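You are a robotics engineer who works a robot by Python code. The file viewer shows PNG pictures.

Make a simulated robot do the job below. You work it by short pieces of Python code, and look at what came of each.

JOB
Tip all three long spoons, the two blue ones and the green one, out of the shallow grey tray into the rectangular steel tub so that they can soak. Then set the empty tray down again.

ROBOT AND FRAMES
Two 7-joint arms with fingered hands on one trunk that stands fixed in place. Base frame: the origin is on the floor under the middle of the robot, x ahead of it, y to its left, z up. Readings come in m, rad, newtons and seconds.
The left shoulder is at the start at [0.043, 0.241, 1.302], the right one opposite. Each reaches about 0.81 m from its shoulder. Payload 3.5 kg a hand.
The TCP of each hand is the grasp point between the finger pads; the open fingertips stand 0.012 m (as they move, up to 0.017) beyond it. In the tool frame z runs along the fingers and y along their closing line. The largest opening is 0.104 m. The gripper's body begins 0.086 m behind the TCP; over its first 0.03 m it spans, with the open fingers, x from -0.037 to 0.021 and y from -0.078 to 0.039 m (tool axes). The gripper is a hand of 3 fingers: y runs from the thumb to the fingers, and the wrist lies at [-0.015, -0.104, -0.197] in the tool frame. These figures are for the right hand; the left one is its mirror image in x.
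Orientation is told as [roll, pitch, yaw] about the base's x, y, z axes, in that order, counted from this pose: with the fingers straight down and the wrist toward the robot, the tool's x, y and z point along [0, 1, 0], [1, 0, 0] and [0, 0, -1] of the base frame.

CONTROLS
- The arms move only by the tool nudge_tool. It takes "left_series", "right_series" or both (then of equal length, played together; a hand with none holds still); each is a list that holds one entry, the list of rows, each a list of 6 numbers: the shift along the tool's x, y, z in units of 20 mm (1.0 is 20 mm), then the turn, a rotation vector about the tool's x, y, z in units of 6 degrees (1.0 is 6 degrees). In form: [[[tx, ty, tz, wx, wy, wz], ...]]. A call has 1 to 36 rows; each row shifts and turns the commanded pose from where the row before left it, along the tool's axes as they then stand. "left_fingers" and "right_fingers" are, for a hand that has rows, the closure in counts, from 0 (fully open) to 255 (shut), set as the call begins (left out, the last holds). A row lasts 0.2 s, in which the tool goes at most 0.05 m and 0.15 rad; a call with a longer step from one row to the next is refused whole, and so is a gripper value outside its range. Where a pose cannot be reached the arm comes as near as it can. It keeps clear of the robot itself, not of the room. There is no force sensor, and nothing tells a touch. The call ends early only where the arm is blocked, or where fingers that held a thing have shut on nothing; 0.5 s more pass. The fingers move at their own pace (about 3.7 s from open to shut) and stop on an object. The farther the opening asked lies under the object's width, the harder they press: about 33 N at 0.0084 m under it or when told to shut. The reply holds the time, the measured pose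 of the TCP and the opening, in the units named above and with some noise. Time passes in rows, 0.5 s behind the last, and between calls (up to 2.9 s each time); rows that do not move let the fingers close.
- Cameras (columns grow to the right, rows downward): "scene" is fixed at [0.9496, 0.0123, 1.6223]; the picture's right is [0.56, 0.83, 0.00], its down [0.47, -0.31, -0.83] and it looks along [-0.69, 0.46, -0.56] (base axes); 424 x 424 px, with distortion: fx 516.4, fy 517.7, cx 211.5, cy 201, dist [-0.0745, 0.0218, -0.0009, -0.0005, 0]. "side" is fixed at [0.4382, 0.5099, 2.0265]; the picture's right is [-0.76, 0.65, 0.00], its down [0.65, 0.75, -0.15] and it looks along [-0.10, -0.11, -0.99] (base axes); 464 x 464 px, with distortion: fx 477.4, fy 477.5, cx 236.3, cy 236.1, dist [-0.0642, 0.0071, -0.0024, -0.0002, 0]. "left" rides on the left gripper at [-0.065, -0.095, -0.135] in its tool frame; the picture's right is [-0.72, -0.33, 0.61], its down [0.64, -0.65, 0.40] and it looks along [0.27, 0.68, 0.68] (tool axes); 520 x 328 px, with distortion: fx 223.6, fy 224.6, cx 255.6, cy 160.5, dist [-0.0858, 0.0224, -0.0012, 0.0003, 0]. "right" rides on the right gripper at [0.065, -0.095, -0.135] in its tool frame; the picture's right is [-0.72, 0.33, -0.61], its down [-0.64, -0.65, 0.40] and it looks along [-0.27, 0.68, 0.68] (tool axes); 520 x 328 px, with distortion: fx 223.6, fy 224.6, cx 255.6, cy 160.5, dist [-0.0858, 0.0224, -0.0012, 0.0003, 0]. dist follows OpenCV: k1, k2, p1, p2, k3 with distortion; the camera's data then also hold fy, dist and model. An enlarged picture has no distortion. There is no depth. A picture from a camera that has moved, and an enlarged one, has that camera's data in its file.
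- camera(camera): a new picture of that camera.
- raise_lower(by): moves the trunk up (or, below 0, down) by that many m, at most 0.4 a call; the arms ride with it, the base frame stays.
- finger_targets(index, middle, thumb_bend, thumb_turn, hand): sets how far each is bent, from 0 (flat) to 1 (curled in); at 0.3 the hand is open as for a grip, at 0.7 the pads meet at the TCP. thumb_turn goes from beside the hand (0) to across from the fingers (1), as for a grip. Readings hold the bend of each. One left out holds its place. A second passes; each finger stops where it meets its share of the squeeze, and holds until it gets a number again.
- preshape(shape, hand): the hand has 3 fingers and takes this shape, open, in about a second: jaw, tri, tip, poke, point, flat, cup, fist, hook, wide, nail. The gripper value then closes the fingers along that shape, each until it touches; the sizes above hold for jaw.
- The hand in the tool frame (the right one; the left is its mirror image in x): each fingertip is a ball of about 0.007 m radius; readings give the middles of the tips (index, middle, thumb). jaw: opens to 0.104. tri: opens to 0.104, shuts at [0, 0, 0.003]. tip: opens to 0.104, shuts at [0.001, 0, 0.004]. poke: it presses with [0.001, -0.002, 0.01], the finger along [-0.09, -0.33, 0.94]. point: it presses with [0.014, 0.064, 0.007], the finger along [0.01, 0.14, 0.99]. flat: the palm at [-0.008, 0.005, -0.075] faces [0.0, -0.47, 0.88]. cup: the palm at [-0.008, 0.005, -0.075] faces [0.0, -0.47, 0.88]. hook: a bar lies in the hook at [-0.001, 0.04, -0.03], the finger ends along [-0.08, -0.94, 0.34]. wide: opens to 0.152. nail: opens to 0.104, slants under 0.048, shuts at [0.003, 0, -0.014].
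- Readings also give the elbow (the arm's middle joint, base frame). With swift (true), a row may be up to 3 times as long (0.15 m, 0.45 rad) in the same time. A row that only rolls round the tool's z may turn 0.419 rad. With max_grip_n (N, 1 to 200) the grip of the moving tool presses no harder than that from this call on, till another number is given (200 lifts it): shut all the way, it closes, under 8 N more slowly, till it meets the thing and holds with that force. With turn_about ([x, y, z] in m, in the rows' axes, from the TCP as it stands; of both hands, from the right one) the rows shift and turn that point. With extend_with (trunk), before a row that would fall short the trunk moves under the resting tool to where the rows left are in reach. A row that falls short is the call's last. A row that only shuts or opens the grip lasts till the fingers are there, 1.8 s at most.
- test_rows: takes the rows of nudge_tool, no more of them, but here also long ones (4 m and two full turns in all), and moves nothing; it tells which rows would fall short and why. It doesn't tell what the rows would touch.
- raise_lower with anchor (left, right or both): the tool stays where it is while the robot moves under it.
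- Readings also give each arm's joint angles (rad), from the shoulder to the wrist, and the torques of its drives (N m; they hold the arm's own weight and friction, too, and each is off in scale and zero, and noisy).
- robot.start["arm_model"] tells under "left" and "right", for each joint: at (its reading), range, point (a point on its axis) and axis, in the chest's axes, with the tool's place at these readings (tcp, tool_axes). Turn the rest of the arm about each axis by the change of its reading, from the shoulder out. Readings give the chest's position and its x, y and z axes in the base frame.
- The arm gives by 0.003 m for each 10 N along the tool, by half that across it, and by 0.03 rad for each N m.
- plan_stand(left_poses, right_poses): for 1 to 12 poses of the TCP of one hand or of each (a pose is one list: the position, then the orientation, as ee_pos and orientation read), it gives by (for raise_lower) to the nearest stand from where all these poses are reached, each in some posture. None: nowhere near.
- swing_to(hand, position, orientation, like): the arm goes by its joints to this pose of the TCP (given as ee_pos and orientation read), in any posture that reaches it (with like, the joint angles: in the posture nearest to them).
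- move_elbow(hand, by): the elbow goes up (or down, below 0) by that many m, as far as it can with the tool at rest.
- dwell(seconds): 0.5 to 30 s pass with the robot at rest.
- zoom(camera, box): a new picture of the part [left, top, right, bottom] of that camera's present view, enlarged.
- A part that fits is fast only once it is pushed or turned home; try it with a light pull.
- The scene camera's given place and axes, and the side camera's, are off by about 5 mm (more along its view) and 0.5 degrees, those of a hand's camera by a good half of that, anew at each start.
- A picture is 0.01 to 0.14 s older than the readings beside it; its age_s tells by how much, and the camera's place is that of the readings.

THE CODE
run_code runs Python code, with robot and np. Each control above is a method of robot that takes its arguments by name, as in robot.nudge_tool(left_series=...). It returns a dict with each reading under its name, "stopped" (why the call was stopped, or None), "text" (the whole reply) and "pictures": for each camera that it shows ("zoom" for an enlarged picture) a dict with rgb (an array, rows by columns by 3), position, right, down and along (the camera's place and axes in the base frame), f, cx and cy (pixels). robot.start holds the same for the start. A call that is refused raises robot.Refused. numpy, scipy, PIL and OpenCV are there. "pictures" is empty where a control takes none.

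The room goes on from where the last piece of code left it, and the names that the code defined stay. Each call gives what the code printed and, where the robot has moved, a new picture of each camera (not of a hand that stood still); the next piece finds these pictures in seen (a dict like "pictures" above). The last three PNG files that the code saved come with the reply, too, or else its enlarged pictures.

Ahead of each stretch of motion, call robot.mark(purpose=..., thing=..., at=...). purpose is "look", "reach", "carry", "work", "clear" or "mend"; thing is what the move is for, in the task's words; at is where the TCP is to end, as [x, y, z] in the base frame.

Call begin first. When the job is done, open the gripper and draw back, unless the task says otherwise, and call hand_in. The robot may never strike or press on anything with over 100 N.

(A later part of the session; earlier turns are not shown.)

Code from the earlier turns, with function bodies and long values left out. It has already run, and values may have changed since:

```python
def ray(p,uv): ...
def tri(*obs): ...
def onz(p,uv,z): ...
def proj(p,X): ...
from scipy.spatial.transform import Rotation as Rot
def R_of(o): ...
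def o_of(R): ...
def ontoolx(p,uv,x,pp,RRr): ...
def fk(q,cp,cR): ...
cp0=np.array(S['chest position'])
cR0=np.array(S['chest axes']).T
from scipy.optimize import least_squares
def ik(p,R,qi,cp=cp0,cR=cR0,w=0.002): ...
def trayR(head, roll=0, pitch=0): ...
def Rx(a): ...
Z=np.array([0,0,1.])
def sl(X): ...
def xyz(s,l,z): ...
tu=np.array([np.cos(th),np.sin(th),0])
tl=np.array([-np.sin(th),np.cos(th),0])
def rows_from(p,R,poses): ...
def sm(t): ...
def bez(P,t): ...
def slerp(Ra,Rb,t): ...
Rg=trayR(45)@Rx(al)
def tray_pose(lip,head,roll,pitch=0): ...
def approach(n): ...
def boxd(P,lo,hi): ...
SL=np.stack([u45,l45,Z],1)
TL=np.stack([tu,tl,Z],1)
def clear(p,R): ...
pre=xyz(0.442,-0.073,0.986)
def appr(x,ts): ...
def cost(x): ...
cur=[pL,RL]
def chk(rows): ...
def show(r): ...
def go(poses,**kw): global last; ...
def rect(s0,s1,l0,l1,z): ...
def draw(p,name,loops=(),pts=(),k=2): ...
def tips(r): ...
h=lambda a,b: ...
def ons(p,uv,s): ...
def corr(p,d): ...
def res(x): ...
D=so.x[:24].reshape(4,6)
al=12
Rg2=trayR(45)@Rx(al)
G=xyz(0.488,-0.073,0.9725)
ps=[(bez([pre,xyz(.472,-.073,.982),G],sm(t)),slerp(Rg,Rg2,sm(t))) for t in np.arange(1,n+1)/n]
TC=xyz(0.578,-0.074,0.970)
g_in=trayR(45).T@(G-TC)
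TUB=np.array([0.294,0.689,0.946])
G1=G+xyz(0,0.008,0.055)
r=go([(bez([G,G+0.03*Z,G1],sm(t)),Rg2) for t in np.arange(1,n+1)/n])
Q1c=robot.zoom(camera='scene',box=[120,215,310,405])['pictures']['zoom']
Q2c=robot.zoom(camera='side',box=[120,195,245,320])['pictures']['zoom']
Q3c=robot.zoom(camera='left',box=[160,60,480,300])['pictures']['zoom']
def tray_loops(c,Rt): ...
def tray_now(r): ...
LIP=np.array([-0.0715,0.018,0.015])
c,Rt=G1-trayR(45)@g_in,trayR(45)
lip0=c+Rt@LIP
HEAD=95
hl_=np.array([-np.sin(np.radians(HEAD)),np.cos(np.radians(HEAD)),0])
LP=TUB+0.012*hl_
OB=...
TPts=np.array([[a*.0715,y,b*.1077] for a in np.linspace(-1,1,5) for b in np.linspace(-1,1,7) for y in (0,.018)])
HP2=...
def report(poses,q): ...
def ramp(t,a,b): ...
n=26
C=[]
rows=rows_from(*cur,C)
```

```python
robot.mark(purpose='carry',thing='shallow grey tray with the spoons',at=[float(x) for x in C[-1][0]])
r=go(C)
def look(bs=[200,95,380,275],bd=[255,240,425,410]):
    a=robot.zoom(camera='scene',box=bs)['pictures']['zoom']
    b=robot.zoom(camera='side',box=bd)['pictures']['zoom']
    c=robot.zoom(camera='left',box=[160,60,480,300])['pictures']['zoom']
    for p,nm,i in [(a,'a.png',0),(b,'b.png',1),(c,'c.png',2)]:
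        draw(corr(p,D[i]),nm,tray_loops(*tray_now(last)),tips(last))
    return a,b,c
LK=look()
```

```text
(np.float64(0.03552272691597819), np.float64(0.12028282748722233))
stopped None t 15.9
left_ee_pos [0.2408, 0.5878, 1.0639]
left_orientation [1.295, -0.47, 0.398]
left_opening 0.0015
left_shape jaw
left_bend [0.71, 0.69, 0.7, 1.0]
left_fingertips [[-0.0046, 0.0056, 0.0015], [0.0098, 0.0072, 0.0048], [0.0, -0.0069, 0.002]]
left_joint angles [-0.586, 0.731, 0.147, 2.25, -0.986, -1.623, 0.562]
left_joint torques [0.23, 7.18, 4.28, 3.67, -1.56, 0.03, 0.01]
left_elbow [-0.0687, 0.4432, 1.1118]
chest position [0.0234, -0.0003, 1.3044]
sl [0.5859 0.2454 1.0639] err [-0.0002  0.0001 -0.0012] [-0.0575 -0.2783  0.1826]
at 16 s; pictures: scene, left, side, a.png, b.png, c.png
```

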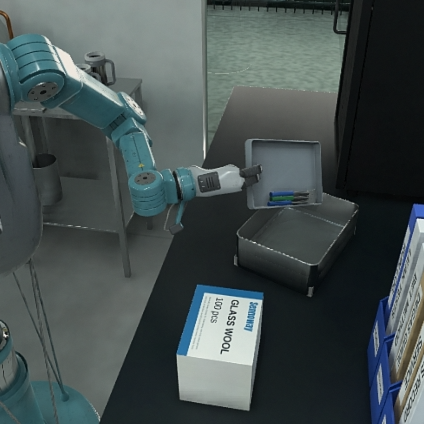

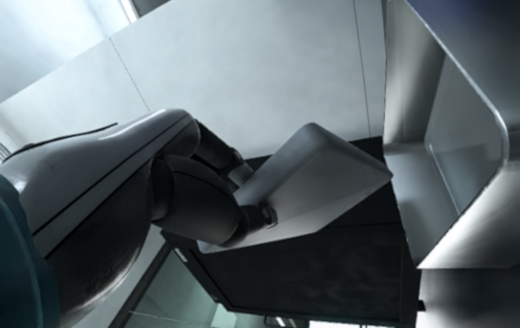

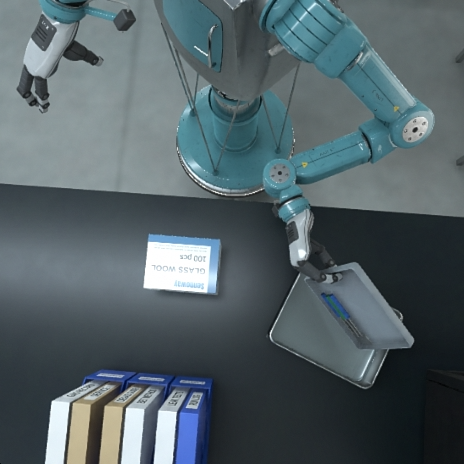

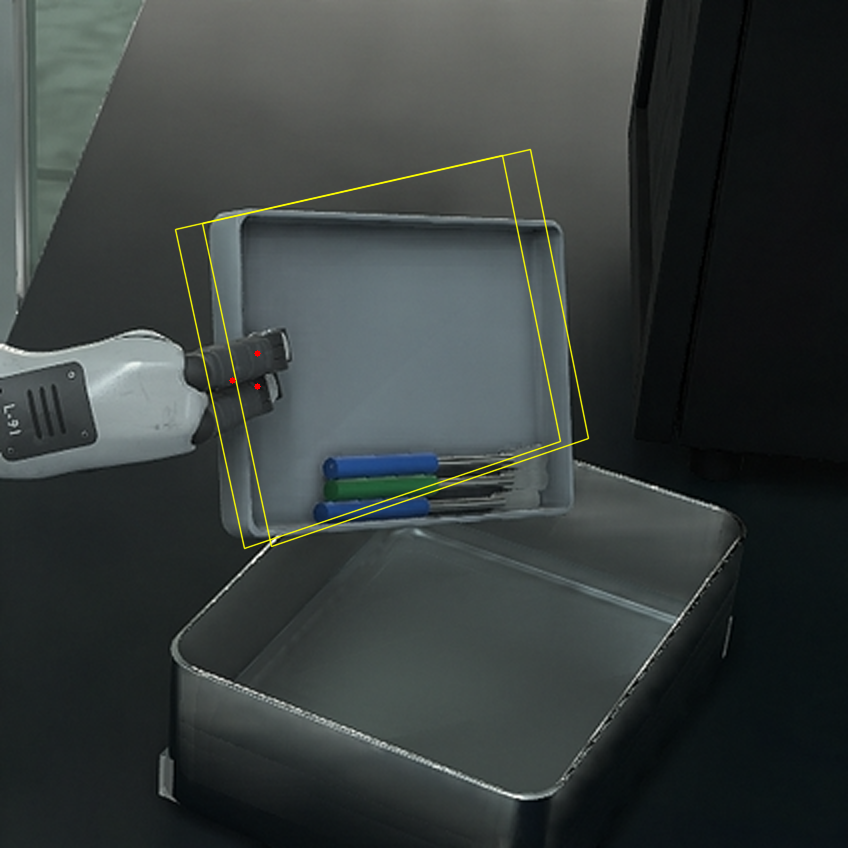

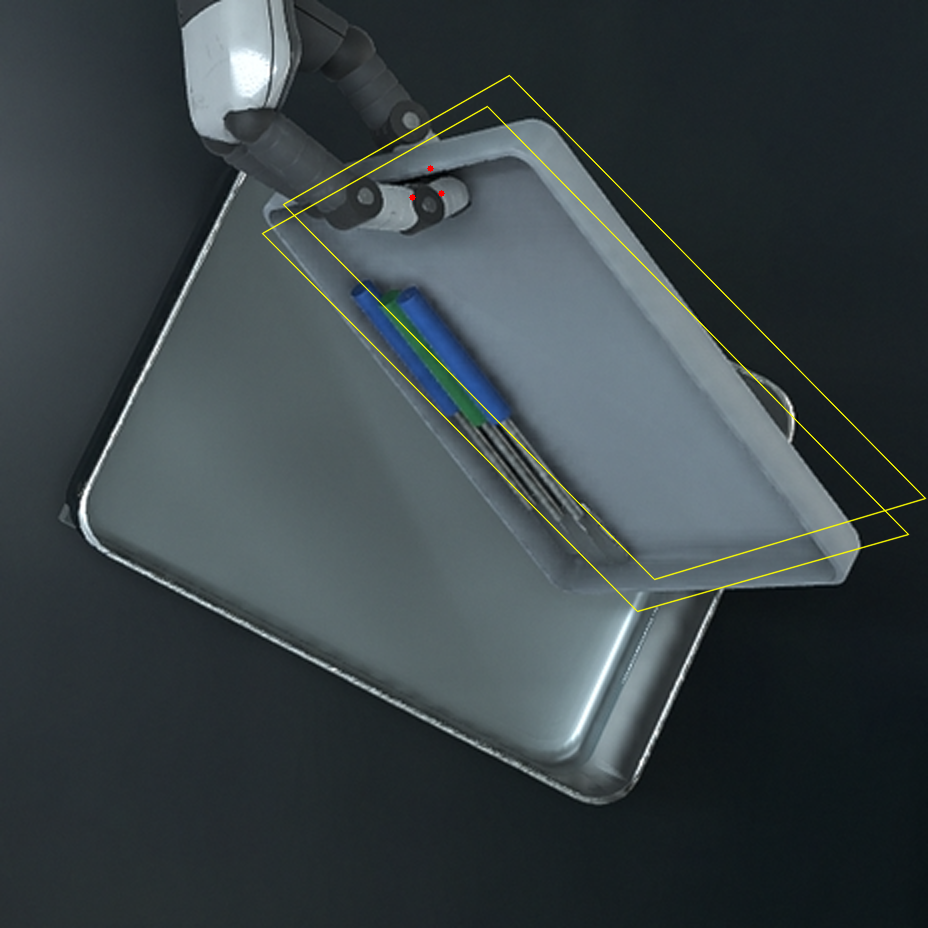

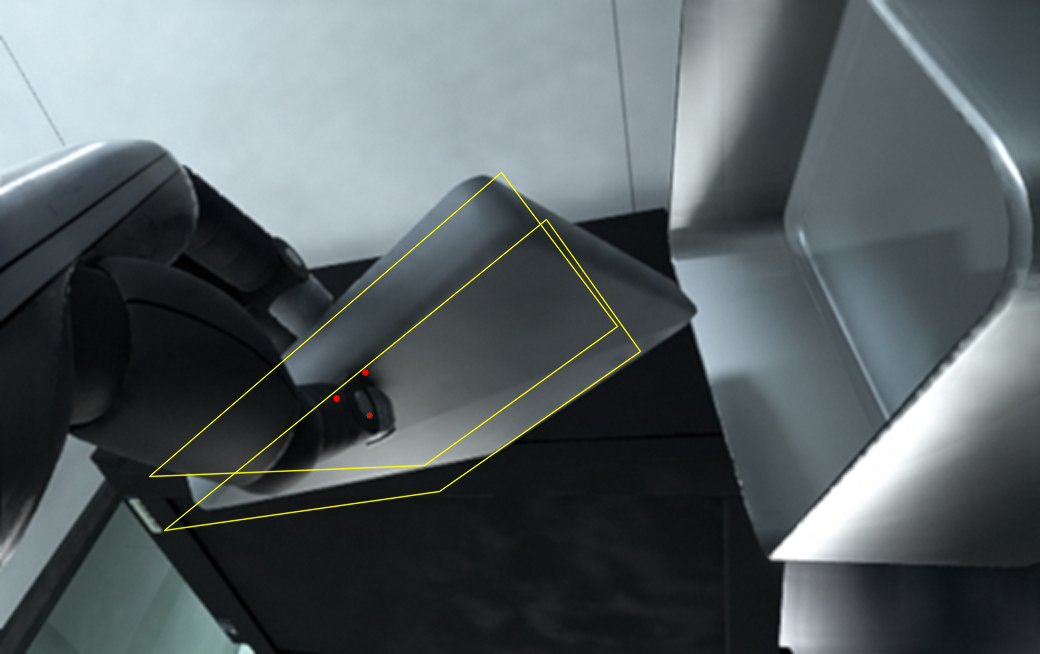

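```python
a_,b_,c_=[corr(p,D[i]) for i,p in enumerate(LK)]
W_,L_,H_=.0715,.1077,.018
EDG=dict(Lt=([W_,H_,0],[0,0,1]),Lb=([W_,0,0],[0,0,1]),Rt=([-W_,H_,0],[0,0,1]),Rb=([-W_,0,0],[0,0,1]),Nt=([0,H_,-L_],[1,0,0]),Nb=([0,0,-L_],[1,0,0]),Ft=([0,H_,L_],[1,0,0]),Fb=([0,0,L_],[1,0,0]))
def fit_tray(E,c0,Rt0):
    def f(x):
        c=c0+x[:3];Rt=Rt0@Rot.from_rotvec(x[3:]).as_matrix();r=[]
        for p,e,uv in E:
            o,d=ray(p,h(*uv));A=c+Rt@np.array(EDG[e][0]);v=Rt@np.array(EDG[e][1],float)
            nn=np.cross(d,v);r.append((A-o)@nn/np.linalg.norm(nn))
        return np.r_[r,x*1e-3]
    s=least_squares(f,np.zeros(6));print('res',s.fun[:-6].round(4),'rot',np.degrees(s.x[3:]))
    return c0+s.x[:3],Rt0@Rot.from_rotvec(s.x[3:]).as_matrix()
E=[(a_,'Nb',(211,235)),(a_,'Nb',(220,510)),(a_,'Nt',(240,235)),(a_,'Nt',(249,510)),(a_,'Ft',(564,240)),(a_,'Ft',(575,495)),(a_,'Rt',(290,537)),(a_,'Rt',(550,515)),(a_,'Lt',(270,211)),(a_,'Lt',(540,220)),
(b_,'Lb',(570,144)),(b_,'Lb',(845,517)),(b_,'Rt',(290,248)),(b_,'Rt',(540,570)),(b_,'Ft',(600,593)),(b_,'Ft',(820,585)),(b_,'Nb',(500,124)),
(c_,'Nt',(440,196)),(c_,'Nt',(300,336)),(c_,'Fb',(680,324)),(c_,'Fb',(510,442)),(c_,'Lb',(450,463)),(c_,'Lb',(230,505)),(c_,'Rt',(520,189)),(c_,'Rt',(660,274))]
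cT,RT=fit_tray(E,*tray_now(last))
pm,Rm=np.array(last['left_ee_pos']),R_of(last['left_orientation'])
print('centre',cT,'\n',RT)
print('g_in old',g_in,'new',RT.T@(pm-cT)); print('tips in tray',(tips(last)-cT)@RT)
B=np.array([[0,1,0],[0,0,1],[1,0,0.]]).T
print('head pitch -roll',Rot.from_matrix(RT@B.T).as_euler('ZYX',degrees=True))
def tubc(X): return (np.array(X)-TUB)@TL
print(tubc(np.array(tray_loops(cT,RT)).reshape(-1,3)))
for p,nm in [(a_,'a.png'),(b_,'b.png'),(c_,'c.png')]:
    draw(p,nm,tray_loops(cT,RT)+[[TUB+a*.127*tu+b*.0945*tl for a,b in [(-1,-1),(1,-1),(1,1),(-1,1)]]],tips(last))
```

```text
res [-0.0006  0.0003 -0.001  -0.0001  0.0009  0.0002 -0.0002  0.0011 -0.0008  0.0002  0.0018 -0.0002  0.0022  0.0004  0.0001 -0.0001 -0.0005 -0.0005 -0.0006
 -0.001   0.     -0.0001  0.0002  0.0023  0.0008] rot [  0.771  -10.9773   2.5575]
centre [0.2402 0.6754 1.0363] 
 [[-0.4763  0.8793  0.0001]
 [ 0.2748  0.1487  0.9499]
 [ 0.8353  0.4525 -0.3124]]
g_in old [ 0.001   0.0025 -0.09  ] new [-0.0013 -0.     -0.0918]
tips in tray [[-0.0051  0.0054 -0.0884]
 [ 0.0098  0.0056 -0.0877]
 [-0.0015 -0.0072 -0.0912]]
head pitch -roll [89.9938 18.2056 61.5544]
[[-0.1173  0.0707  0.0642]
 [-0.0547  0.1183  0.1837]
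 [ 0.1339  0.039   0.1164]
 [ 0.0713 -0.0086 -0.0031]
 [-0.121   0.0551  0.0724]
 [-0.0584  0.1027  0.1918]
 [ 0.1302  0.0234  0.1245]
 [ 0.0676 -0.0242  0.0051]]
at 16 s; pictures: a.png, b.png, c.png
```

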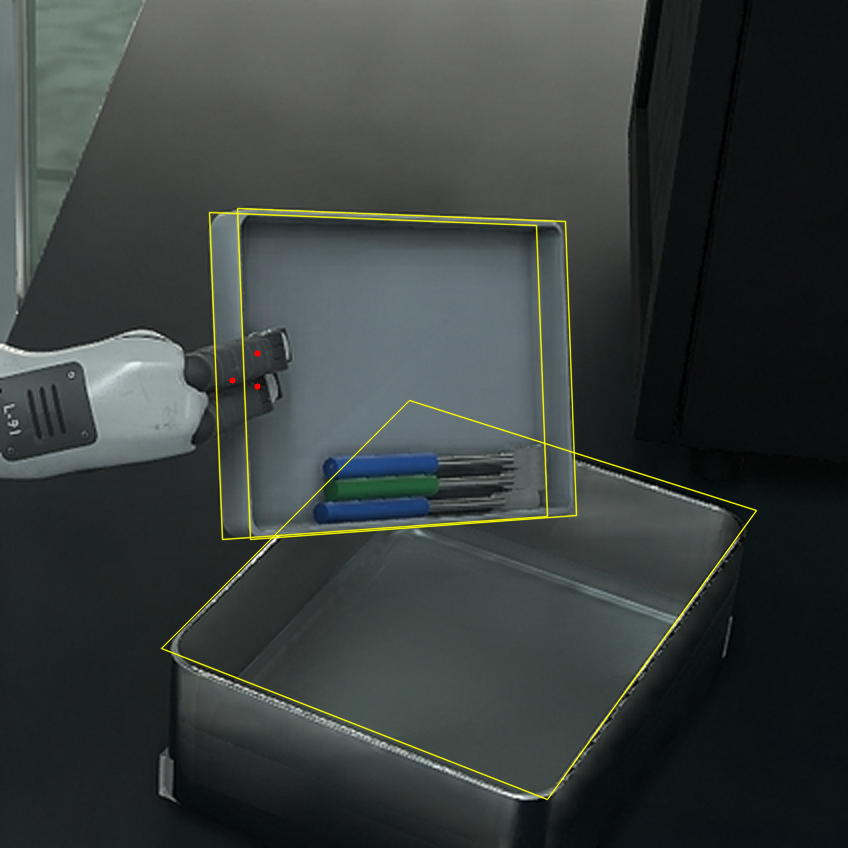

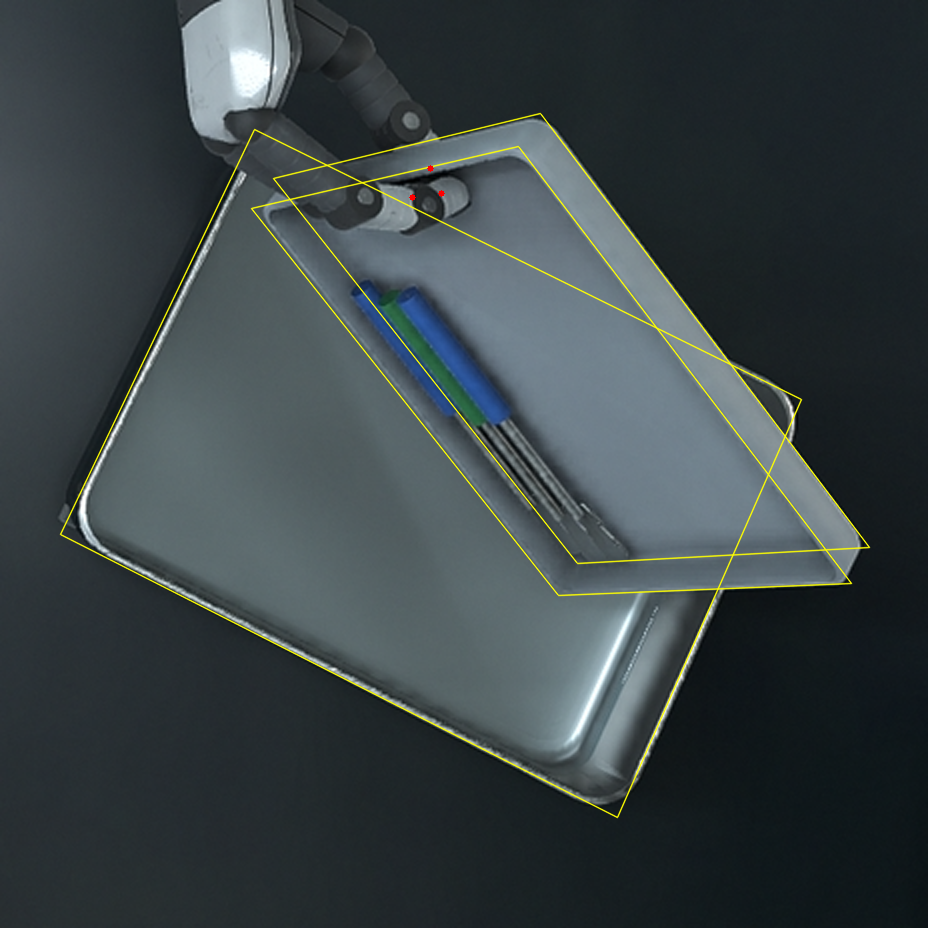

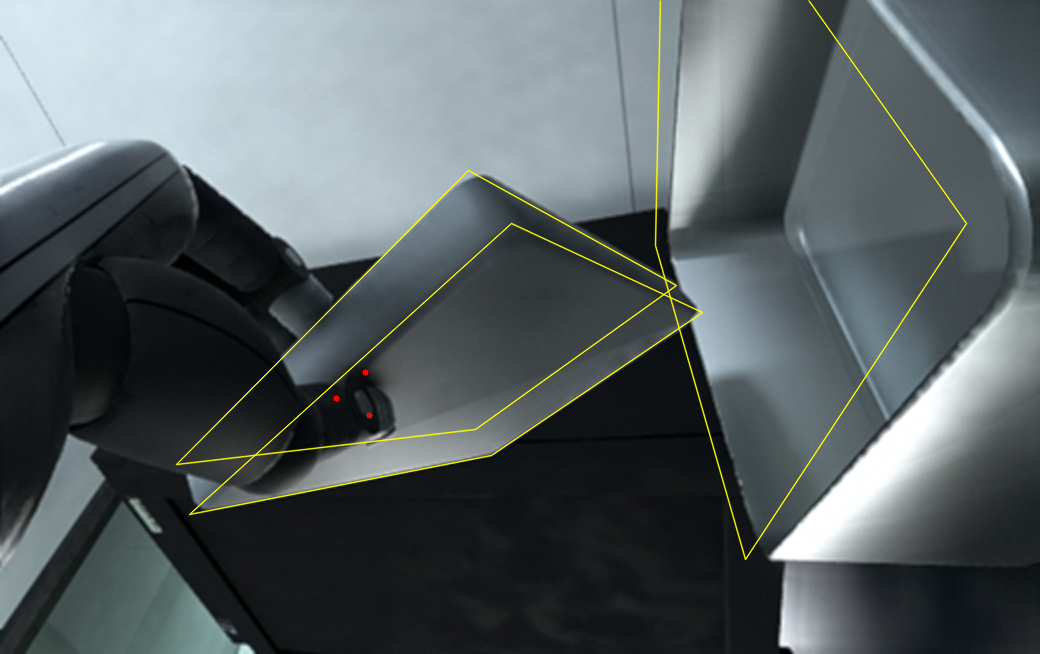

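```python
Rrel=RT.T@Rm; g_in=RT.T@(pm-cT)
def tray_pose(lip,head,roll,pitch=0):
    Rt=trayR(head,roll,pitch); c=lip-Rt@LIP
    return c+Rt@g_in,Rt@Rrel
def tray_now(r):
    Rt=R_of(r['left_orientation'])@Rrel.T;return np.array(r['left_ee_pos'])-Rt@g_in,Rt
def tray_state():
    Rt=cur[1]@Rrel.T;e=Rot.from_matrix(Rt@B.T).as_euler('ZYX',degrees=True)
    return cur[0]-Rt@g_in+Rt@LIP,e[0],-e[2],e[1]
lipA,hA,rA,pA=tray_state();print(tubc(lipA),hA,rA,pA)
lipB=TUB-0.010*tu+0.018*tl+0.018*Z
n=20
Pp=[]
for t in np.arange(1,n+1)/n:
    a=ramp(t,0,.5);b=sm(t)
    Pp.append(tray_pose(lipA+(lipB-lipA)*a,hA+(97-hA)*a,rA+(-125-rA)*b,pA+(20-pA)*a))
for p,R in Pp[::3]+Pp[-1:]:
    P=p+HP2[:,:3]@R.T;Rt=R@Rrel.T
    print(p,{k:round(float((boxd(P@M,lo,hi)-HP2[:,3]).min()),3) for k,(M,lo,hi) in OB.items()},tubc(np.array(tray_loops(p-Rt@g_in,Rt))[1][[0,3,2]]).ravel().round(3))
t=robot.test_rows(left_series=[rows_from(*cur,Pp)])['text'];print(t)
if 'every row' in t:
    robot.mark(purpose='work',thing='tip the three long spoons out of the tray into the steel tub',at=[float(x) for x in Pp[-1][0]])
    r=go(Pp)
    LK=look([200,120,380,300])
```

```text
[-0.0131  0.0098  0.0357] 90.19057392290173 -61.4804743683541 17.958790729511133
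[0.2414 0.5877 1.0651] {'box': 0.112, 'table': 0.105, 'tub': 0.101, 'bind': 0.264, 'black': 0.304} [-0.121  0.055  0.073  0.068 -0.024  0.006  0.13   0.024  0.127]
[0.2478 0.5886 1.065 ] {'box': 0.113, 'table': 0.108, 'tub': 0.102, 'bind': 0.255, 'black': 0.304} [-0.121  0.053  0.069  0.07  -0.018 -0.     0.129  0.018  0.125]
[0.2602 0.5916 1.0655] {'box': 0.116, 'table': 0.118, 'tub': 0.105, 'bind': 0.24, 'black': 0.303} [-0.121  0.051  0.063  0.073 -0.01  -0.009  0.125  0.002  0.123]
[0.2766 0.5956 1.0674] {'box': 0.127, 'table': 0.135, 'tub': 0.102, 'bind': 0.227, 'black': 0.303} [-0.121  0.049  0.06   0.074 -0.006 -0.014  0.119 -0.027  0.12 ]
[0.2939 0.5982 1.0686] {'box': 0.13, 'table': 0.156, 'tub': 0.096, 'bind': 0.218, 'black': 0.304} [-0.121  0.049  0.06   0.074 -0.006 -0.014  0.107 -0.059  0.115]
[0.308  0.5992 1.0666] {'box': 0.121, 'table': 0.167, 'tub': 0.089, 'bind': 0.212, 'black': 0.308} [-0.121  0.049  0.06   0.074 -0.006 -0.014  0.097 -0.083  0.105]
[0.3155 0.5993 1.0645] {'box': 0.115, 'table': 0.163, 'tub': 0.084, 'bind': 0.21, 'black': 0.31} [-0.121  0.049  0.06   0.074 -0.006 -0.014  0.091 -0.095  0.097]
[0.316  0.5993 1.0643] {'box': 0.115, 'table': 0.162, 'tub': 0.084, 'bind': 0.21, 'black': 0.31} [-0.121  0.049  0.06   0.074 -0.006 -0.014  0.09  -0.096  0.096]
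every row is in reach
left fingertips at the last pose, as now bent (base frame): [[0.319, 0.601, 1.057], [0.326, 0.607, 1.068], [0.31, 0.6, 1.067]]
(np.float64(0.006006855777767557), np.float64(0.08286970840289185))
stopped None t 20.4
left_ee_pos [0.3158, 0.599, 1.0646]
left_orientation [1.472, 0.559, 0.134]
left_opening 0.0
left_shape jaw
left_bend [0.7, 0.7, 0.7, 1.0]
left_fingertips [[-0.0081, 0.007, 0.0034], [0.0108, 0.0065, 0.0045], [-0.0038, -0.0064, 0.002]]
left_joint angles [-0.333, 1.096, 0.089, 2.194, -0.152, -1.667, -0.367]
left_joint torques [3.56, 9.16, 4.61, 1.67, -1.42, 0.06, -0.1]
left_elbow [0.018, 0.5104, 1.1643]
chest position [0.0228, 0.0003, 1.3039]
sl [0.6469 0.2003 1.0646] err [-0.0002 -0.0003  0.0003] [0.2172 0.0154 0.0945]
at 20 s; pictures: scene, left, side, a.png, b.png, c.png
```

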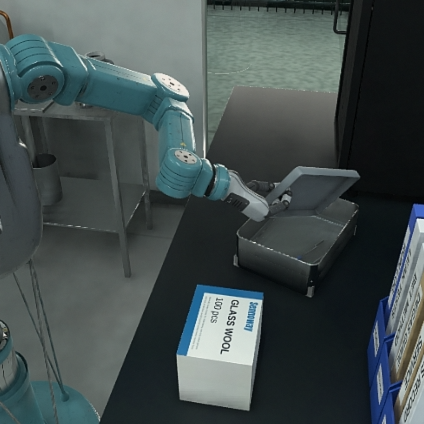

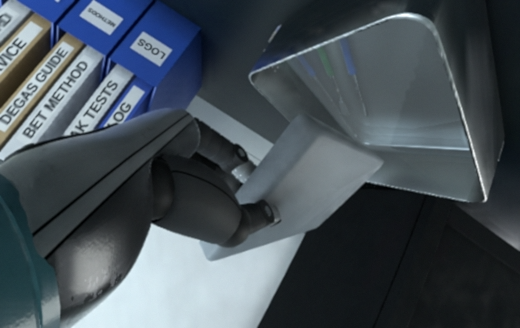

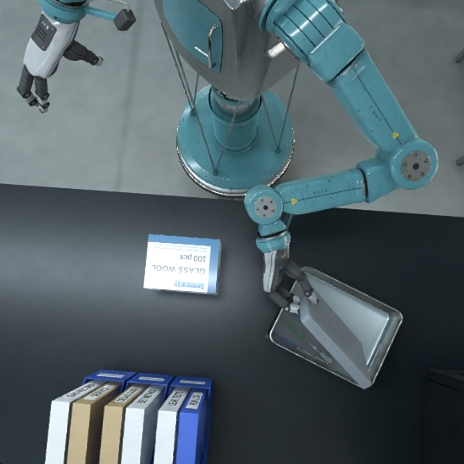

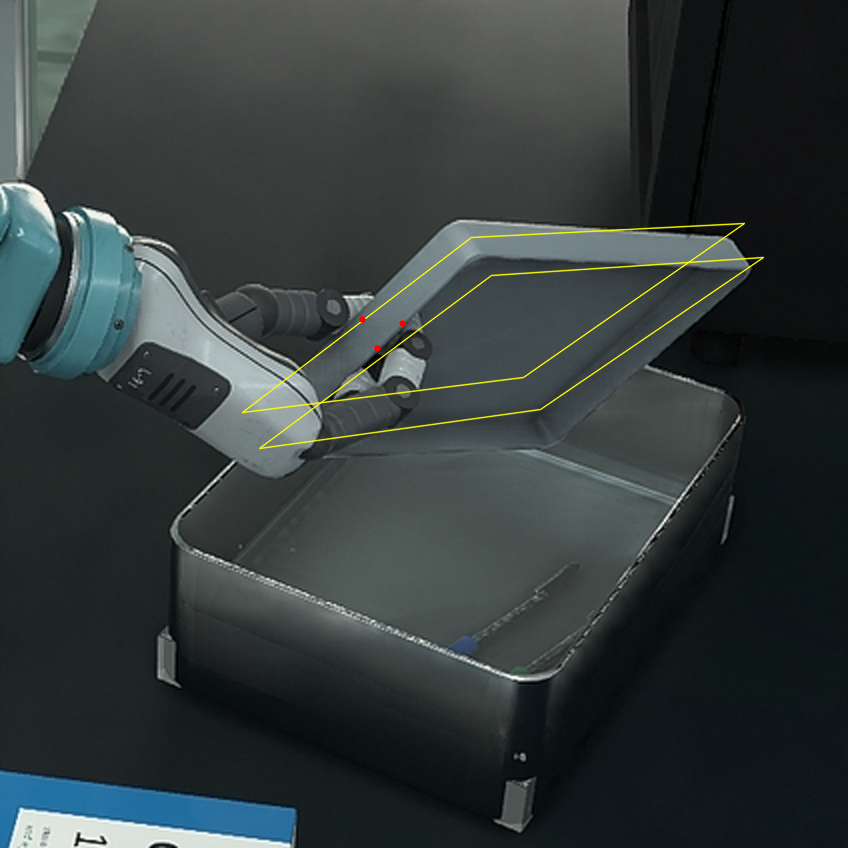

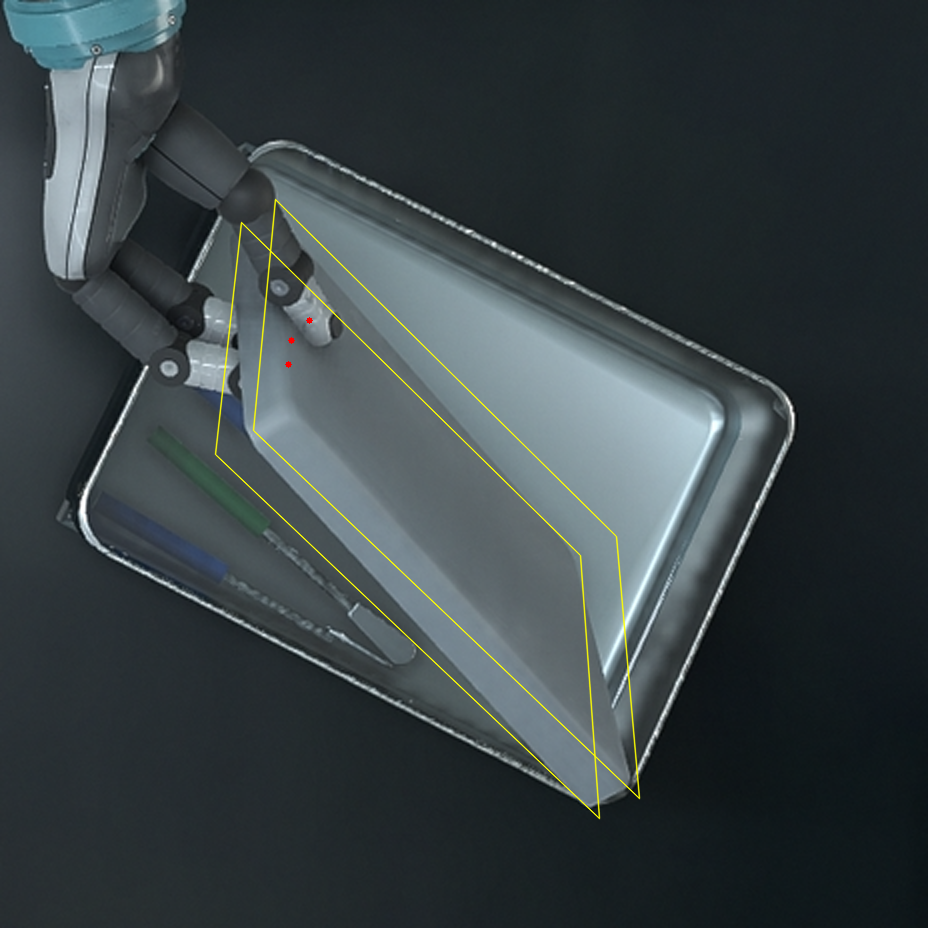

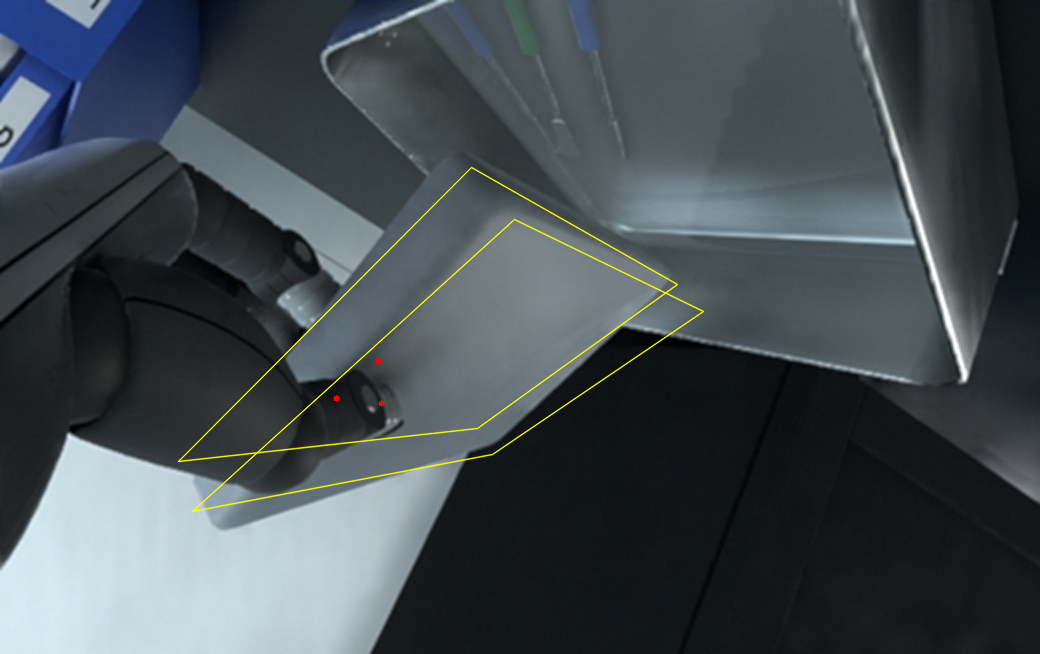

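```python
a_,b_,c_=[corr(p,D[i]) for i,p in enumerate(LK)]
E=[(a_,'Nb',(436,234)),(a_,'Nb',(380,290)),(a_,'Lb',(480,220)),(a_,'Lb',(710,236)),(a_,'Ft',(735,285)),(a_,'Ft',(570,432)),(a_,'Rt',(350,457)),(a_,'Rt',(520,449)),(a_,'Lt',(500,256)),(a_,'Lt',(700,265)),
(b_,'Lt',(275,470)),(b_,'Lt',(560,783)),(b_,'Rb',(350,292)),(b_,'Rb',(550,527)),(b_,'Fb',(610,700)),(b_,'Nt',(239,370)),
(c_,'Nt',(435,172)),(c_,'Nt',(295,348)),(c_,'Fb',(650,306)),(c_,'Fb',(520,424)),(c_,'Lb',(460,453)),(c_,'Lb',(250,522)),(c_,'Rt',(500,170))]
cT,RT=fit_tray(E,*tray_now(last))
pm,Rm=np.array(last['left_ee_pos']),R_of(last['left_orientation'])
print('g_in',RT.T@(pm-cT)); print('tips in tray',(tips(last)-cT)@RT)
print('rel to original',Rot.from_matrix((Rm@Rx(-al)).T@RT).as_rotvec(degrees=True))
print(tubc(np.array(tray_loops(cT,RT)).reshape(-1,3)))
RrelNow=RT.T@Rm;gNow=RT.T@(pm-cT)
Ry=lambda a:Rot.from_euler('y',a,degrees=True).as_matrix()
RrelExp=Ry(12)@Rx(al)
Rend=trayR(45)@RrelExp
Gend=xyz(0.489,-0.073,0.972);H=Gend+0.052*Z
p0,R0_=cur
n=28
Bk=[]
for t in np.arange(1,n+1)/n:
    Bk.append((bez([p0,p0+xyz(-.02,.0,.06),H+xyz(0,.07,.11),H],ramp(t,0,1)),slerp(R0_,Rend,ramp(t,0.03,.95))))
q=np.array(last['left_joint angles'])
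for p,R in Bk:
    q,e=ik(p,R,q);P=p+HP2[:,:3]@R.T;TP=np.concatenate([p-(R@X.T)@gNow+TPts@(R@X.T).T for X in (RrelNow,RrelExp)])
    print(sl(p),q.round(2),'arm',round(min(float((boxd(P@M,lo,hi)-HP2[:,3]).min()) for k,(M,lo,hi) in OB.items()),3),{k:round(float(boxd(TP@M,lo,hi).min()),3) for k,(M,lo,hi) in OB.items() if k!='table'})
print(chk(rows_from(*cur,Bk)))
print(robot.test_rows(left_series=[rows_from(*cur,Bk+[(Gend,Rend),(Gend+xyz(-.05,0,.012),Rend),(Gend+xyz(-.09,0.0,.05),Rend)])])['text'])
```

```text
res [ 0.     -0.0002  0.0004 -0.0003  0.0012 -0.0003 -0.0001  0.0001 -0.0002 -0.0001  0.0006 -0.0008  0.0012 -0.0015  0.0003  0.0014 -0.0007 -0.0011  0.0011
  0.0007  0.0013  0.0007 -0.0006] rot [-3.9271 -0.6042 -6.7369]
g_in [ 0.0028  0.0021 -0.0914]
tips in tray [[-0.0046  0.0074 -0.0848]
 [ 0.0141  0.0082 -0.0877]
 [-0.0003 -0.0049 -0.0904]]
rel to original [ -2.4849 -11.6009  -4.5402]
[[-0.1176  0.0616  0.0646]
 [-0.0928 -0.016   0.1821]
 [ 0.0956 -0.0803  0.1   ]
 [ 0.0708 -0.0028 -0.0176]
 [-0.1257  0.0474  0.057 ]
 [-0.1009 -0.0301  0.1745]
 [ 0.0875 -0.0945  0.0924]
 [ 0.0627 -0.0169 -0.0252]]
[0.647  0.2003 1.065 ] [-0.33  1.1   0.09  2.19 -0.15 -1.66 -0.37] arm 0.084 {'box': 0.173, 'tub': -0.028, 'bind': 0.201, 'black': 0.153}
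[0.6463 0.2002 1.0669] [-0.35  1.1   0.11  2.2  -0.15 -1.66 -0.36] arm 0.087 {'box': 0.172, 'tub': -0.027, 'bind': 0.202, 'black': 0.154}
[0.645  0.1997 1.0699] [-0.37  1.09  0.14  2.22 -0.16 -1.65 -0.35] arm 0.091 {'box': 0.171, 'tub': -0.026, 'bind': 0.204, 'black': 0.157}
[0.6429 0.1985 1.0738] [-0.4   1.07  0.17  2.24 -0.17 -1.64 -0.33] arm 0.096 {'box': 0.169, 'tub': -0.024, 'bind': 0.207, 'black': 0.161}
[0.6398 0.1962 1.0784] [-0.42  1.05  0.21  2.28 -0.19 -1.62 -0.3 ] arm 0.103 {'box': 0.165, 'tub': -0.023, 'bind': 0.21, 'black': 0.167}
[0.6356 0.1924 1.0833] [-0.45  1.02  0.25  2.31 -0.22 -1.6  -0.27] arm 0.111 {'box': 0.159, 'tub': -0.02, 'bind': 0.215, 'black': 0.173}
[0.6302 0.1867 1.0885] [-0.47  0.99  0.27  2.35 -0.25 -1.59 -0.22] arm 0.121 {'box': 0.152, 'tub': -0.017, 'bind': 0.219, 'black': 0.182}
[0.6234 0.179  1.0935] [-0.47  0.96  0.28  2.39 -0.3  -1.57 -0.17] arm 0.131 {'box': 0.143, 'tub': -0.014, 'bind': 0.223, 'black': 0.193}
[0.6153 0.169  1.0982] [-0.47  0.92  0.27  2.43 -0.36 -1.55 -0.11] arm 0.136 {'box': 0.133, 'tub': -0.01, 'bind': 0.216, 'black': 0.207}
[0.606  0.1568 1.1022] [-0.46  0.87  0.23  2.47 -0.44 -1.54 -0.05] arm 0.139 {'box': 0.123, 'tub': -0.006, 'bind': 0.195, 'black': 0.223}
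[0.5955 0.1425 1.1054] [-0.44  0.83  0.18  2.51 -0.54 -1.53  0.03] arm 0.14 {'box': 0.113, 'tub': -0.001, 'bind': 0.17, 'black': 0.242}
[0.5843 0.1264 1.1075] [-0.38  0.67  0.12  2.51 -0.69 -1.44  0.02] arm 0.135 {'box': 0.099, 'tub': 0.004, 'bind': 0.143, 'black': 0.263}
[0.5726 0.1087 1.1084] [-0.35  0.5   0.08  2.51 -0.84 -1.33  0.04] arm 0.132 {'box': 0.083, 'tub': 0.011, 'bind': 0.118, 'black': 0.287}
[0.5606 0.0899 1.1079] [-0.35  0.4   0.02  2.51 -0.98 -1.25  0.13] arm 0.131 {'box': 0.067, 'tub': 0.036, 'bind': 0.099, 'black': 0.311}
[0.5489 0.0705 1.1059] [-0.35  0.35 -0.06  2.51 -1.11 -1.21  0.26] arm 0.132 {'box': 0.049, 'tub': 0.065, 'bind': 0.091, 'black': 0.336}
[0.5376 0.0511 1.1025] [-0.34  0.3  -0.14  2.46 -1.27 -1.19  0.42] arm 0.119 {'box': 0.04, 'tub': 0.09, 'bind': 0.093, 'black': 0.361}
[0.5272 0.032  1.0976] [-0.33  0.27 -0.22  2.41 -1.42 -1.19  0.59] arm 0.109 {'box': 0.045, 'tub': 0.109, 'bind': 0.098, 'black': 0.385}
[0.5179 0.0139 1.0914] [-0.31  0.24 -0.29  2.33 -1.56 -1.21  0.76] arm 0.101 {'box': 0.051, 'tub': 0.121, 'bind': 0.105, 'black': 0.408}
[ 0.5099 -0.003   1.0841] [-0.28  0.22 -0.35  2.25 -1.67 -1.24  0.92] arm 0.095 {'box': 0.054, 'tub': 0.128, 'bind': 0.111, 'black': 0.429}
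[ 0.5033 -0.0183  1.0759] [-0.24  0.2  -0.39  2.16 -1.76 -1.29  1.07] arm 0.088 {'box': 0.056, 'tub': 0.133, 'bind': 0.116, 'black': 0.448}
[ 0.4981 -0.0317  1.0671] [-0.21  0.19 -0.43  2.08 -1.83 -1.34  1.2 ] arm 0.081 {'box': 0.059, 'tub': 0.138, 'bind': 0.121, 'black': 0.464}
[ 0.4944 -0.0432  1.0581] [-0.18  0.17 -0.46  1.99 -1.88 -1.39  1.32] arm 0.073 {'box': 0.06, 'tub': 0.144, 'bind': 0.125, 'black': 0.477}
[ 0.4918 -0.0527  1.0493] [-0.14  0.15 -0.48  1.91 -1.92 -1.44  1.42] arm 0.066 {'box': 0.06, 'tub': 0.148, 'bind': 0.128, 'black': 0.488}
[ 0.4902 -0.0602  1.0412] [-0.12  0.14 -0.5   1.84 -1.95 -1.48  1.5 ] arm 0.059 {'box': 0.059, 'tub': 0.151, 'bind': 0.13, 'black': 0.496}
[ 0.4894 -0.0659  1.0342] [-0.09  0.13 -0.51  1.78 -1.97 -1.51  1.56] arm 0.053 {'box': 0.057, 'tub': 0.153, 'bind': 0.131, 'black': 0.501}
[ 0.4891 -0.0699  1.0287] [-0.08  0.12 -0.51  1.74 -1.97 -1.53  1.6 ] arm 0.048 {'box': 0.052, 'tub': 0.154, 'bind': 0.132, 'black': 0.505}
[ 0.489  -0.0722  1.0252] [-0.07  0.11 -0.51  1.72 -1.98 -1.53  1.62] arm 0.045 {'box': 0.049, 'tub': 0.154, 'bind': 0.132, 'black': 0.508}
[ 0.489 -0.073  1.024] [-0.07  0.11 -0.52  1.71 -1.98 -1.54  1.62] arm 0.044 {'box': 0.048, 'tub': 0.154, 'bind': 0.132, 'black': 0.508}
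(np.float64(0.022748000944444544), np.float64(0.1222862393952135))
left hand would fall short: row 12, 13, 14, 15 (row 12: joint 4 at its end (1 is at the shoulder); short by 0.016 m and 0.087 rad; another posture of the arm reaches the last pose; with extend_with the robot looks for a place from which the rows are in reach)
left fingertips at the last pose, as now bent (base frame): [[0.342, 0.23, 1.028], [0.327, 0.241, 1.027], [0.336, 0.229, 1.015]]
at 20 s; pictures: scene, side
```

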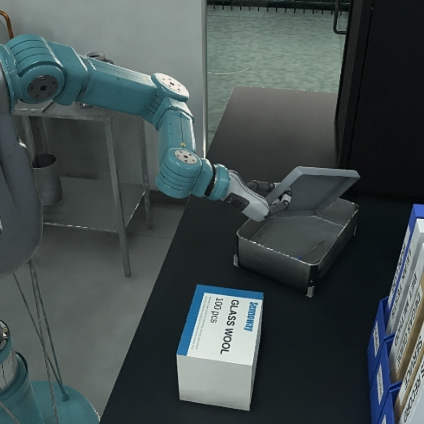

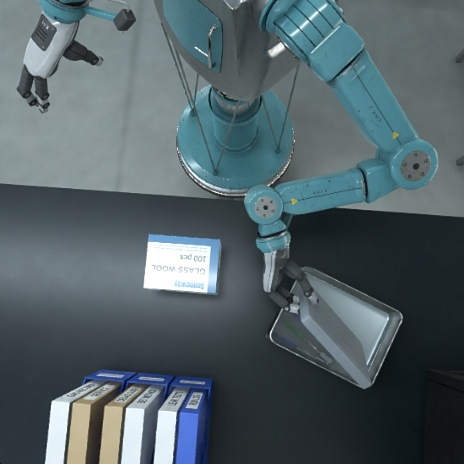

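```python
e0=Rot.from_matrix(R0_@RrelExp.T@B.T).as_euler('ZYX',degrees=True);print(e0)
n=30
Bk=[]
for t in np.arange(1,n+1)/n:
    Rt=trayR(e0[0]+(45-e0[0])*ramp(t,.2,.95),-e0[2]*(1-ramp(t,0,.85)),e0[1]*(1-ramp(t,0,.42)))
    Bk.append((bez([p0,p0+xyz(-.03,.03,.035),H+xyz(0,.09,.08),H],ramp(t,0.05,1)),Rt@RrelExp))
q=np.array(last['left_joint angles'])
for p,R in Bk:
    q,e=ik(p,R,q);P=p+HP2[:,:3]@R.T;TP=np.concatenate([p-(R@X.T)@gNow+TPts@(R@X.T).T for X in (RrelNow,RrelExp)])
    print(sl(p),q.round(2),'arm',round(min(float((boxd(P@M,lo,hi)-HP2[:,3]).min()) for k,(M,lo,hi) in OB.items()),3),{k:round(float(boxd(TP@M,lo,hi).min()),3) for k,(M,lo,hi) in OB.items() if k!='table'},tubc(TP[TP[:,2].argmin()]).round(3))
print(chk(rows_from(*cur,Bk)))
print(robot.test_rows(left_series=[rows_from(*cur,Bk+[(Gend,Rend),(Gend+xyz(-.05,0,.012),Rend),(Gend+xyz(-.09,0.0,.05),Rend)])])['text'])
```

```text
[ 96.6874  21.4219 122.4302]
[0.6472 0.2003 1.0643] [-0.33  1.09  0.08  2.19 -0.17 -1.66 -0.36] arm 0.084 {'box': 0.172, 'tub': -0.028, 'bind': 0.201, 'black': 0.152} [ 0.063 -0.019 -0.025]
[0.6472 0.2004 1.0644] [-0.32  1.09  0.06  2.18 -0.21 -1.67 -0.34] arm 0.084 {'box': 0.172, 'tub': -0.025, 'bind': 0.202, 'black': 0.151} [ 0.065 -0.022 -0.022]
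[0.6465 0.201  1.0651] [-0.31  1.07  0.03  2.17 -0.28 -1.68 -0.31] arm 0.085 {'box': 0.171, 'tub': -0.02, 'bind': 0.205, 'black': 0.149} [ 0.068 -0.025 -0.017]
[0.6452 0.202  1.0665] [-0.3   1.05 -0.01  2.16 -0.36 -1.69 -0.26] arm 0.086 {'box': 0.171, 'tub': -0.013, 'bind': 0.21, 'black': 0.147} [ 0.072 -0.029 -0.01 ]
[0.643  0.2028 1.0685] [-0.29  1.03 -0.05  2.15 -0.46 -1.7  -0.21] arm 0.088 {'box': 0.171, 'tub': -0.004, 'bind': 0.216, 'black': 0.144} [ 0.075 -0.034 -0.001]
[0.64   0.2032 1.0709] [-0.27  1.01 -0.09  2.13 -0.58 -1.71 -0.15] arm 0.09 {'box': 0.169, 'tub': 0.007, 'bind': 0.223, 'black': 0.143} [ 0.078 -0.039  0.01 ]
[0.6359 0.2025 1.0736] [-0.26  0.98 -0.13  2.11 -0.69 -1.73 -0.08] arm 0.092 {'box': 0.167, 'tub': 0.019, 'bind': 0.231, 'black': 0.142} [ 0.083 -0.029  0.022]
[0.6307 0.2003 1.0765] [-0.26  0.96 -0.16  2.09 -0.81 -1.74 -0.  ] arm 0.084 {'box': 0.163, 'tub': 0.03, 'bind': 0.24, 'black': 0.143} [ 0.08  -0.037  0.033]
[0.6243 0.1962 1.0794] [-0.25  0.93 -0.2   2.08 -0.93 -1.75  0.09] arm 0.079 {'box': 0.157, 'tub': 0.041, 'bind': 0.238, 'black': 0.147} [ 0.079 -0.029  0.044]
[0.6167 0.1898 1.0821] [-0.25  0.91 -0.24  2.06 -1.04 -1.76  0.18] arm 0.076 {'box': 0.149, 'tub': 0.051, 'bind': 0.231, 'black': 0.155} [ 0.068 -0.039  0.054]
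[0.608  0.181  1.0845] [-0.24  0.88 -0.27  2.05 -1.15 -1.77  0.28] arm 0.075 {'box': 0.138, 'tub': 0.06, 'bind': 0.221, 'black': 0.166} [ 0.052 -0.05   0.063]
[0.5984 0.1697 1.0864] [-0.23  0.85 -0.31  2.05 -1.25 -1.78  0.38] arm 0.064 {'box': 0.125, 'tub': 0.068, 'bind': 0.209, 'black': 0.18} [ 0.03  -0.061  0.071]
[0.5878 0.1561 1.0877] [-0.21  0.81 -0.34  2.06 -1.33 -1.8   0.47] arm 0.051 {'box': 0.112, 'tub': 0.074, 'bind': 0.194, 'black': 0.195} [-0.186  0.029  0.077]
[0.5768 0.1403 1.0883] [-0.18  0.77 -0.39  2.06 -1.41 -1.81  0.56] arm 0.04 {'box': 0.099, 'tub': 0.079, 'bind': 0.176, 'black': 0.214} [-0.21   0.028  0.082]
[0.5654 0.1228 1.0881] [-0.16  0.73 -0.43  2.06 -1.49 -1.82  0.66] arm 0.037 {'box': 0.086, 'tub': 0.085, 'bind': 0.155, 'black': 0.235} [-0.236  0.028  0.088]
[0.5541 0.1038 1.0869] [-0.12  0.68 -0.48  2.05 -1.56 -1.83  0.75] arm 0.044 {'box': 0.076, 'tub': 0.09, 'bind': 0.131, 'black': 0.259} [-0.263  0.029  0.093]
[0.543  0.084  1.0848] [-0.09  0.64 -0.53  2.04 -1.62 -1.84  0.84] arm 0.055 {'box': 0.073, 'tub': 0.096, 'bind': 0.106, 'black': 0.284} [-0.291  0.031  0.098]
[0.5326 0.0639 1.0817] [-0.06  0.59 -0.57  2.02 -1.67 -1.85  0.93] arm 0.067 {'box': 0.076, 'tub': 0.108, 'bind': 0.09, 'black': 0.31} [-0.319  0.033  0.102]
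[0.5231 0.044  1.0777] [-0.03  0.54 -0.62  2.   -1.7  -1.85  1.02] arm 0.08 {'box': 0.079, 'tub': 0.123, 'bind': 0.086, 'black': 0.337} [-0.345  0.036  0.105]
[0.5147 0.0247 1.0728] [-0.01  0.5  -0.66  1.97 -1.73 -1.86  1.12] arm 0.076 {'box': 0.08, 'tub': 0.132, 'bind': 0.093, 'black': 0.364} [-0.37   0.039  0.106]
[0.5075 0.0066 1.0672] [ 0.02  0.46 -0.69  1.94 -1.75 -1.86  1.2 ] arm 0.073 {'box': 0.08, 'tub': 0.13, 'bind': 0.101, 'black': 0.39} [-0.392  0.041  0.106]
[ 0.5016 -0.0101  1.0611] [ 0.03  0.43 -0.72  1.9  -1.76 -1.86  1.28] arm 0.071 {'box': 0.079, 'tub': 0.127, 'bind': 0.109, 'black': 0.415} [-0.412  0.044  0.105]
[ 0.497  -0.0249  1.0547] [ 0.05  0.4  -0.75  1.87 -1.76 -1.86  1.35] arm 0.068 {'box': 0.076, 'tub': 0.127, 'bind': 0.116, 'black': 0.437} [-0.429  0.046  0.102]
[ 0.4937 -0.0379  1.0482] [ 0.06  0.38 -0.77  1.84 -1.76 -1.85  1.41] arm 0.064 {'box': 0.073, 'tub': 0.132, 'bind': 0.121, 'black': 0.457} [-0.317  0.113  0.096]
[ 0.4914 -0.0487  1.0419] [ 0.07  0.37 -0.78  1.81 -1.75 -1.84  1.46] arm 0.059 {'box': 0.066, 'tub': 0.138, 'bind': 0.125, 'black': 0.474} [-0.326  0.109  0.088]
[ 0.4901 -0.0575  1.0361] [ 0.08  0.36 -0.8   1.78 -1.75 -1.83  1.49] arm 0.054 {'box': 0.06, 'tub': 0.144, 'bind': 0.128, 'black': 0.487} [-0.334  0.105  0.082]
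[ 0.4894 -0.0643  1.0312] [ 0.09  0.35 -0.81  1.76 -1.75 -1.82  1.51] arm 0.05 {'box': 0.055, 'tub': 0.149, 'bind': 0.13, 'black': 0.498} [-0.339  0.102  0.077]
[ 0.4891 -0.0691  1.0273] [ 0.1   0.34 -0.81  1.73 -1.75 -1.82  1.53] arm 0.047 {'box': 0.051, 'tub': 0.153, 'bind': 0.131, 'black': 0.504} [-0.344  0.1    0.073]
[ 0.489  -0.072   1.0249] [ 0.1   0.33 -0.82  1.72 -1.75 -1.82  1.53] arm 0.045 {'box': 0.048, 'tub': 0.154, 'bind': 0.132, 'black': 0.507} [-0.346  0.099  0.071]
[ 0.489 -0.073  1.024] [ 0.1   0.33 -0.82  1.71 -1.75 -1.82  1.54] arm 0.044 {'box': 0.048, 'tub': 0.154, 'bind': 0.132, 'black': 0.508} [-0.347  0.099  0.07 ]
(np.float64(0.022869981031390464), np.float64(0.13610192353302317))
every row is in reach
left fingertips at the last pose, as now bent (base frame): [[0.342, 0.23, 1.028], [0.327, 0.241, 1.027], [0.336, 0.229, 1.014]]
at 20 s; pictures: scene, side
```

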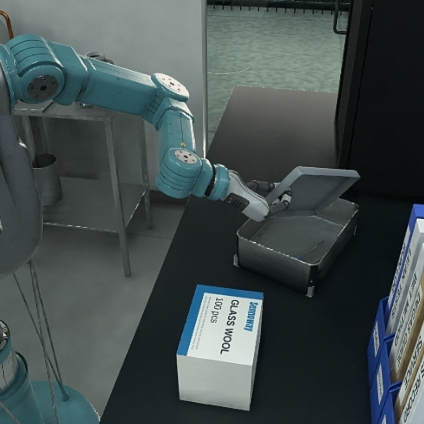

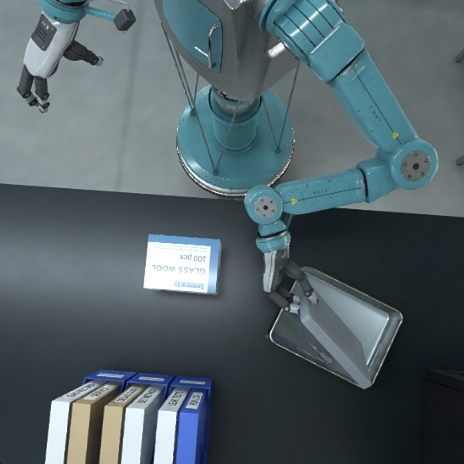

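```python
robot.mark(purpose='carry',thing='empty grey tray',at=[float(x) for x in Gend])
r=go(Bk)
Rrel=RrelExp;g_in=gNow
LK=look([120,215,310,405],[120,195,245,320])
```

```text
(np.float64(0.022869981031390464), np.float64(0.13610192353302317))
stopped None t 26.7
left_ee_pos [0.3972, 0.2934, 1.0235]
left_orientation [0.008, -1.357, 0.985]
left_opening 0.0008
left_shape jaw
left_bend [0.71, 0.7, 0.7, 1.0]
left_fingertips [[-0.007, 0.0071, 0.0032], [0.0108, 0.0065, 0.0045], [-0.0005, -0.0072, 0.0016]]
left_joint angles [0.003, 0.225, -0.656, 1.716, -1.862, -1.672, 1.567]
left_joint torques [5.39, -0.13, 0.43, 4.03, -1.36, -0.04, 0.13]
left_elbow [0.0502, 0.2918, 1.0009]
chest position [0.0228, 0.0002, 1.304]
sl [ 0.4883 -0.0734  1.0235] err [-0.0002 -0.0008 -0.0005] [ 0.2491 -0.0927  0.1194]
at 27 s; pictures: scene, left, side, a.png, b.png, c.png
```

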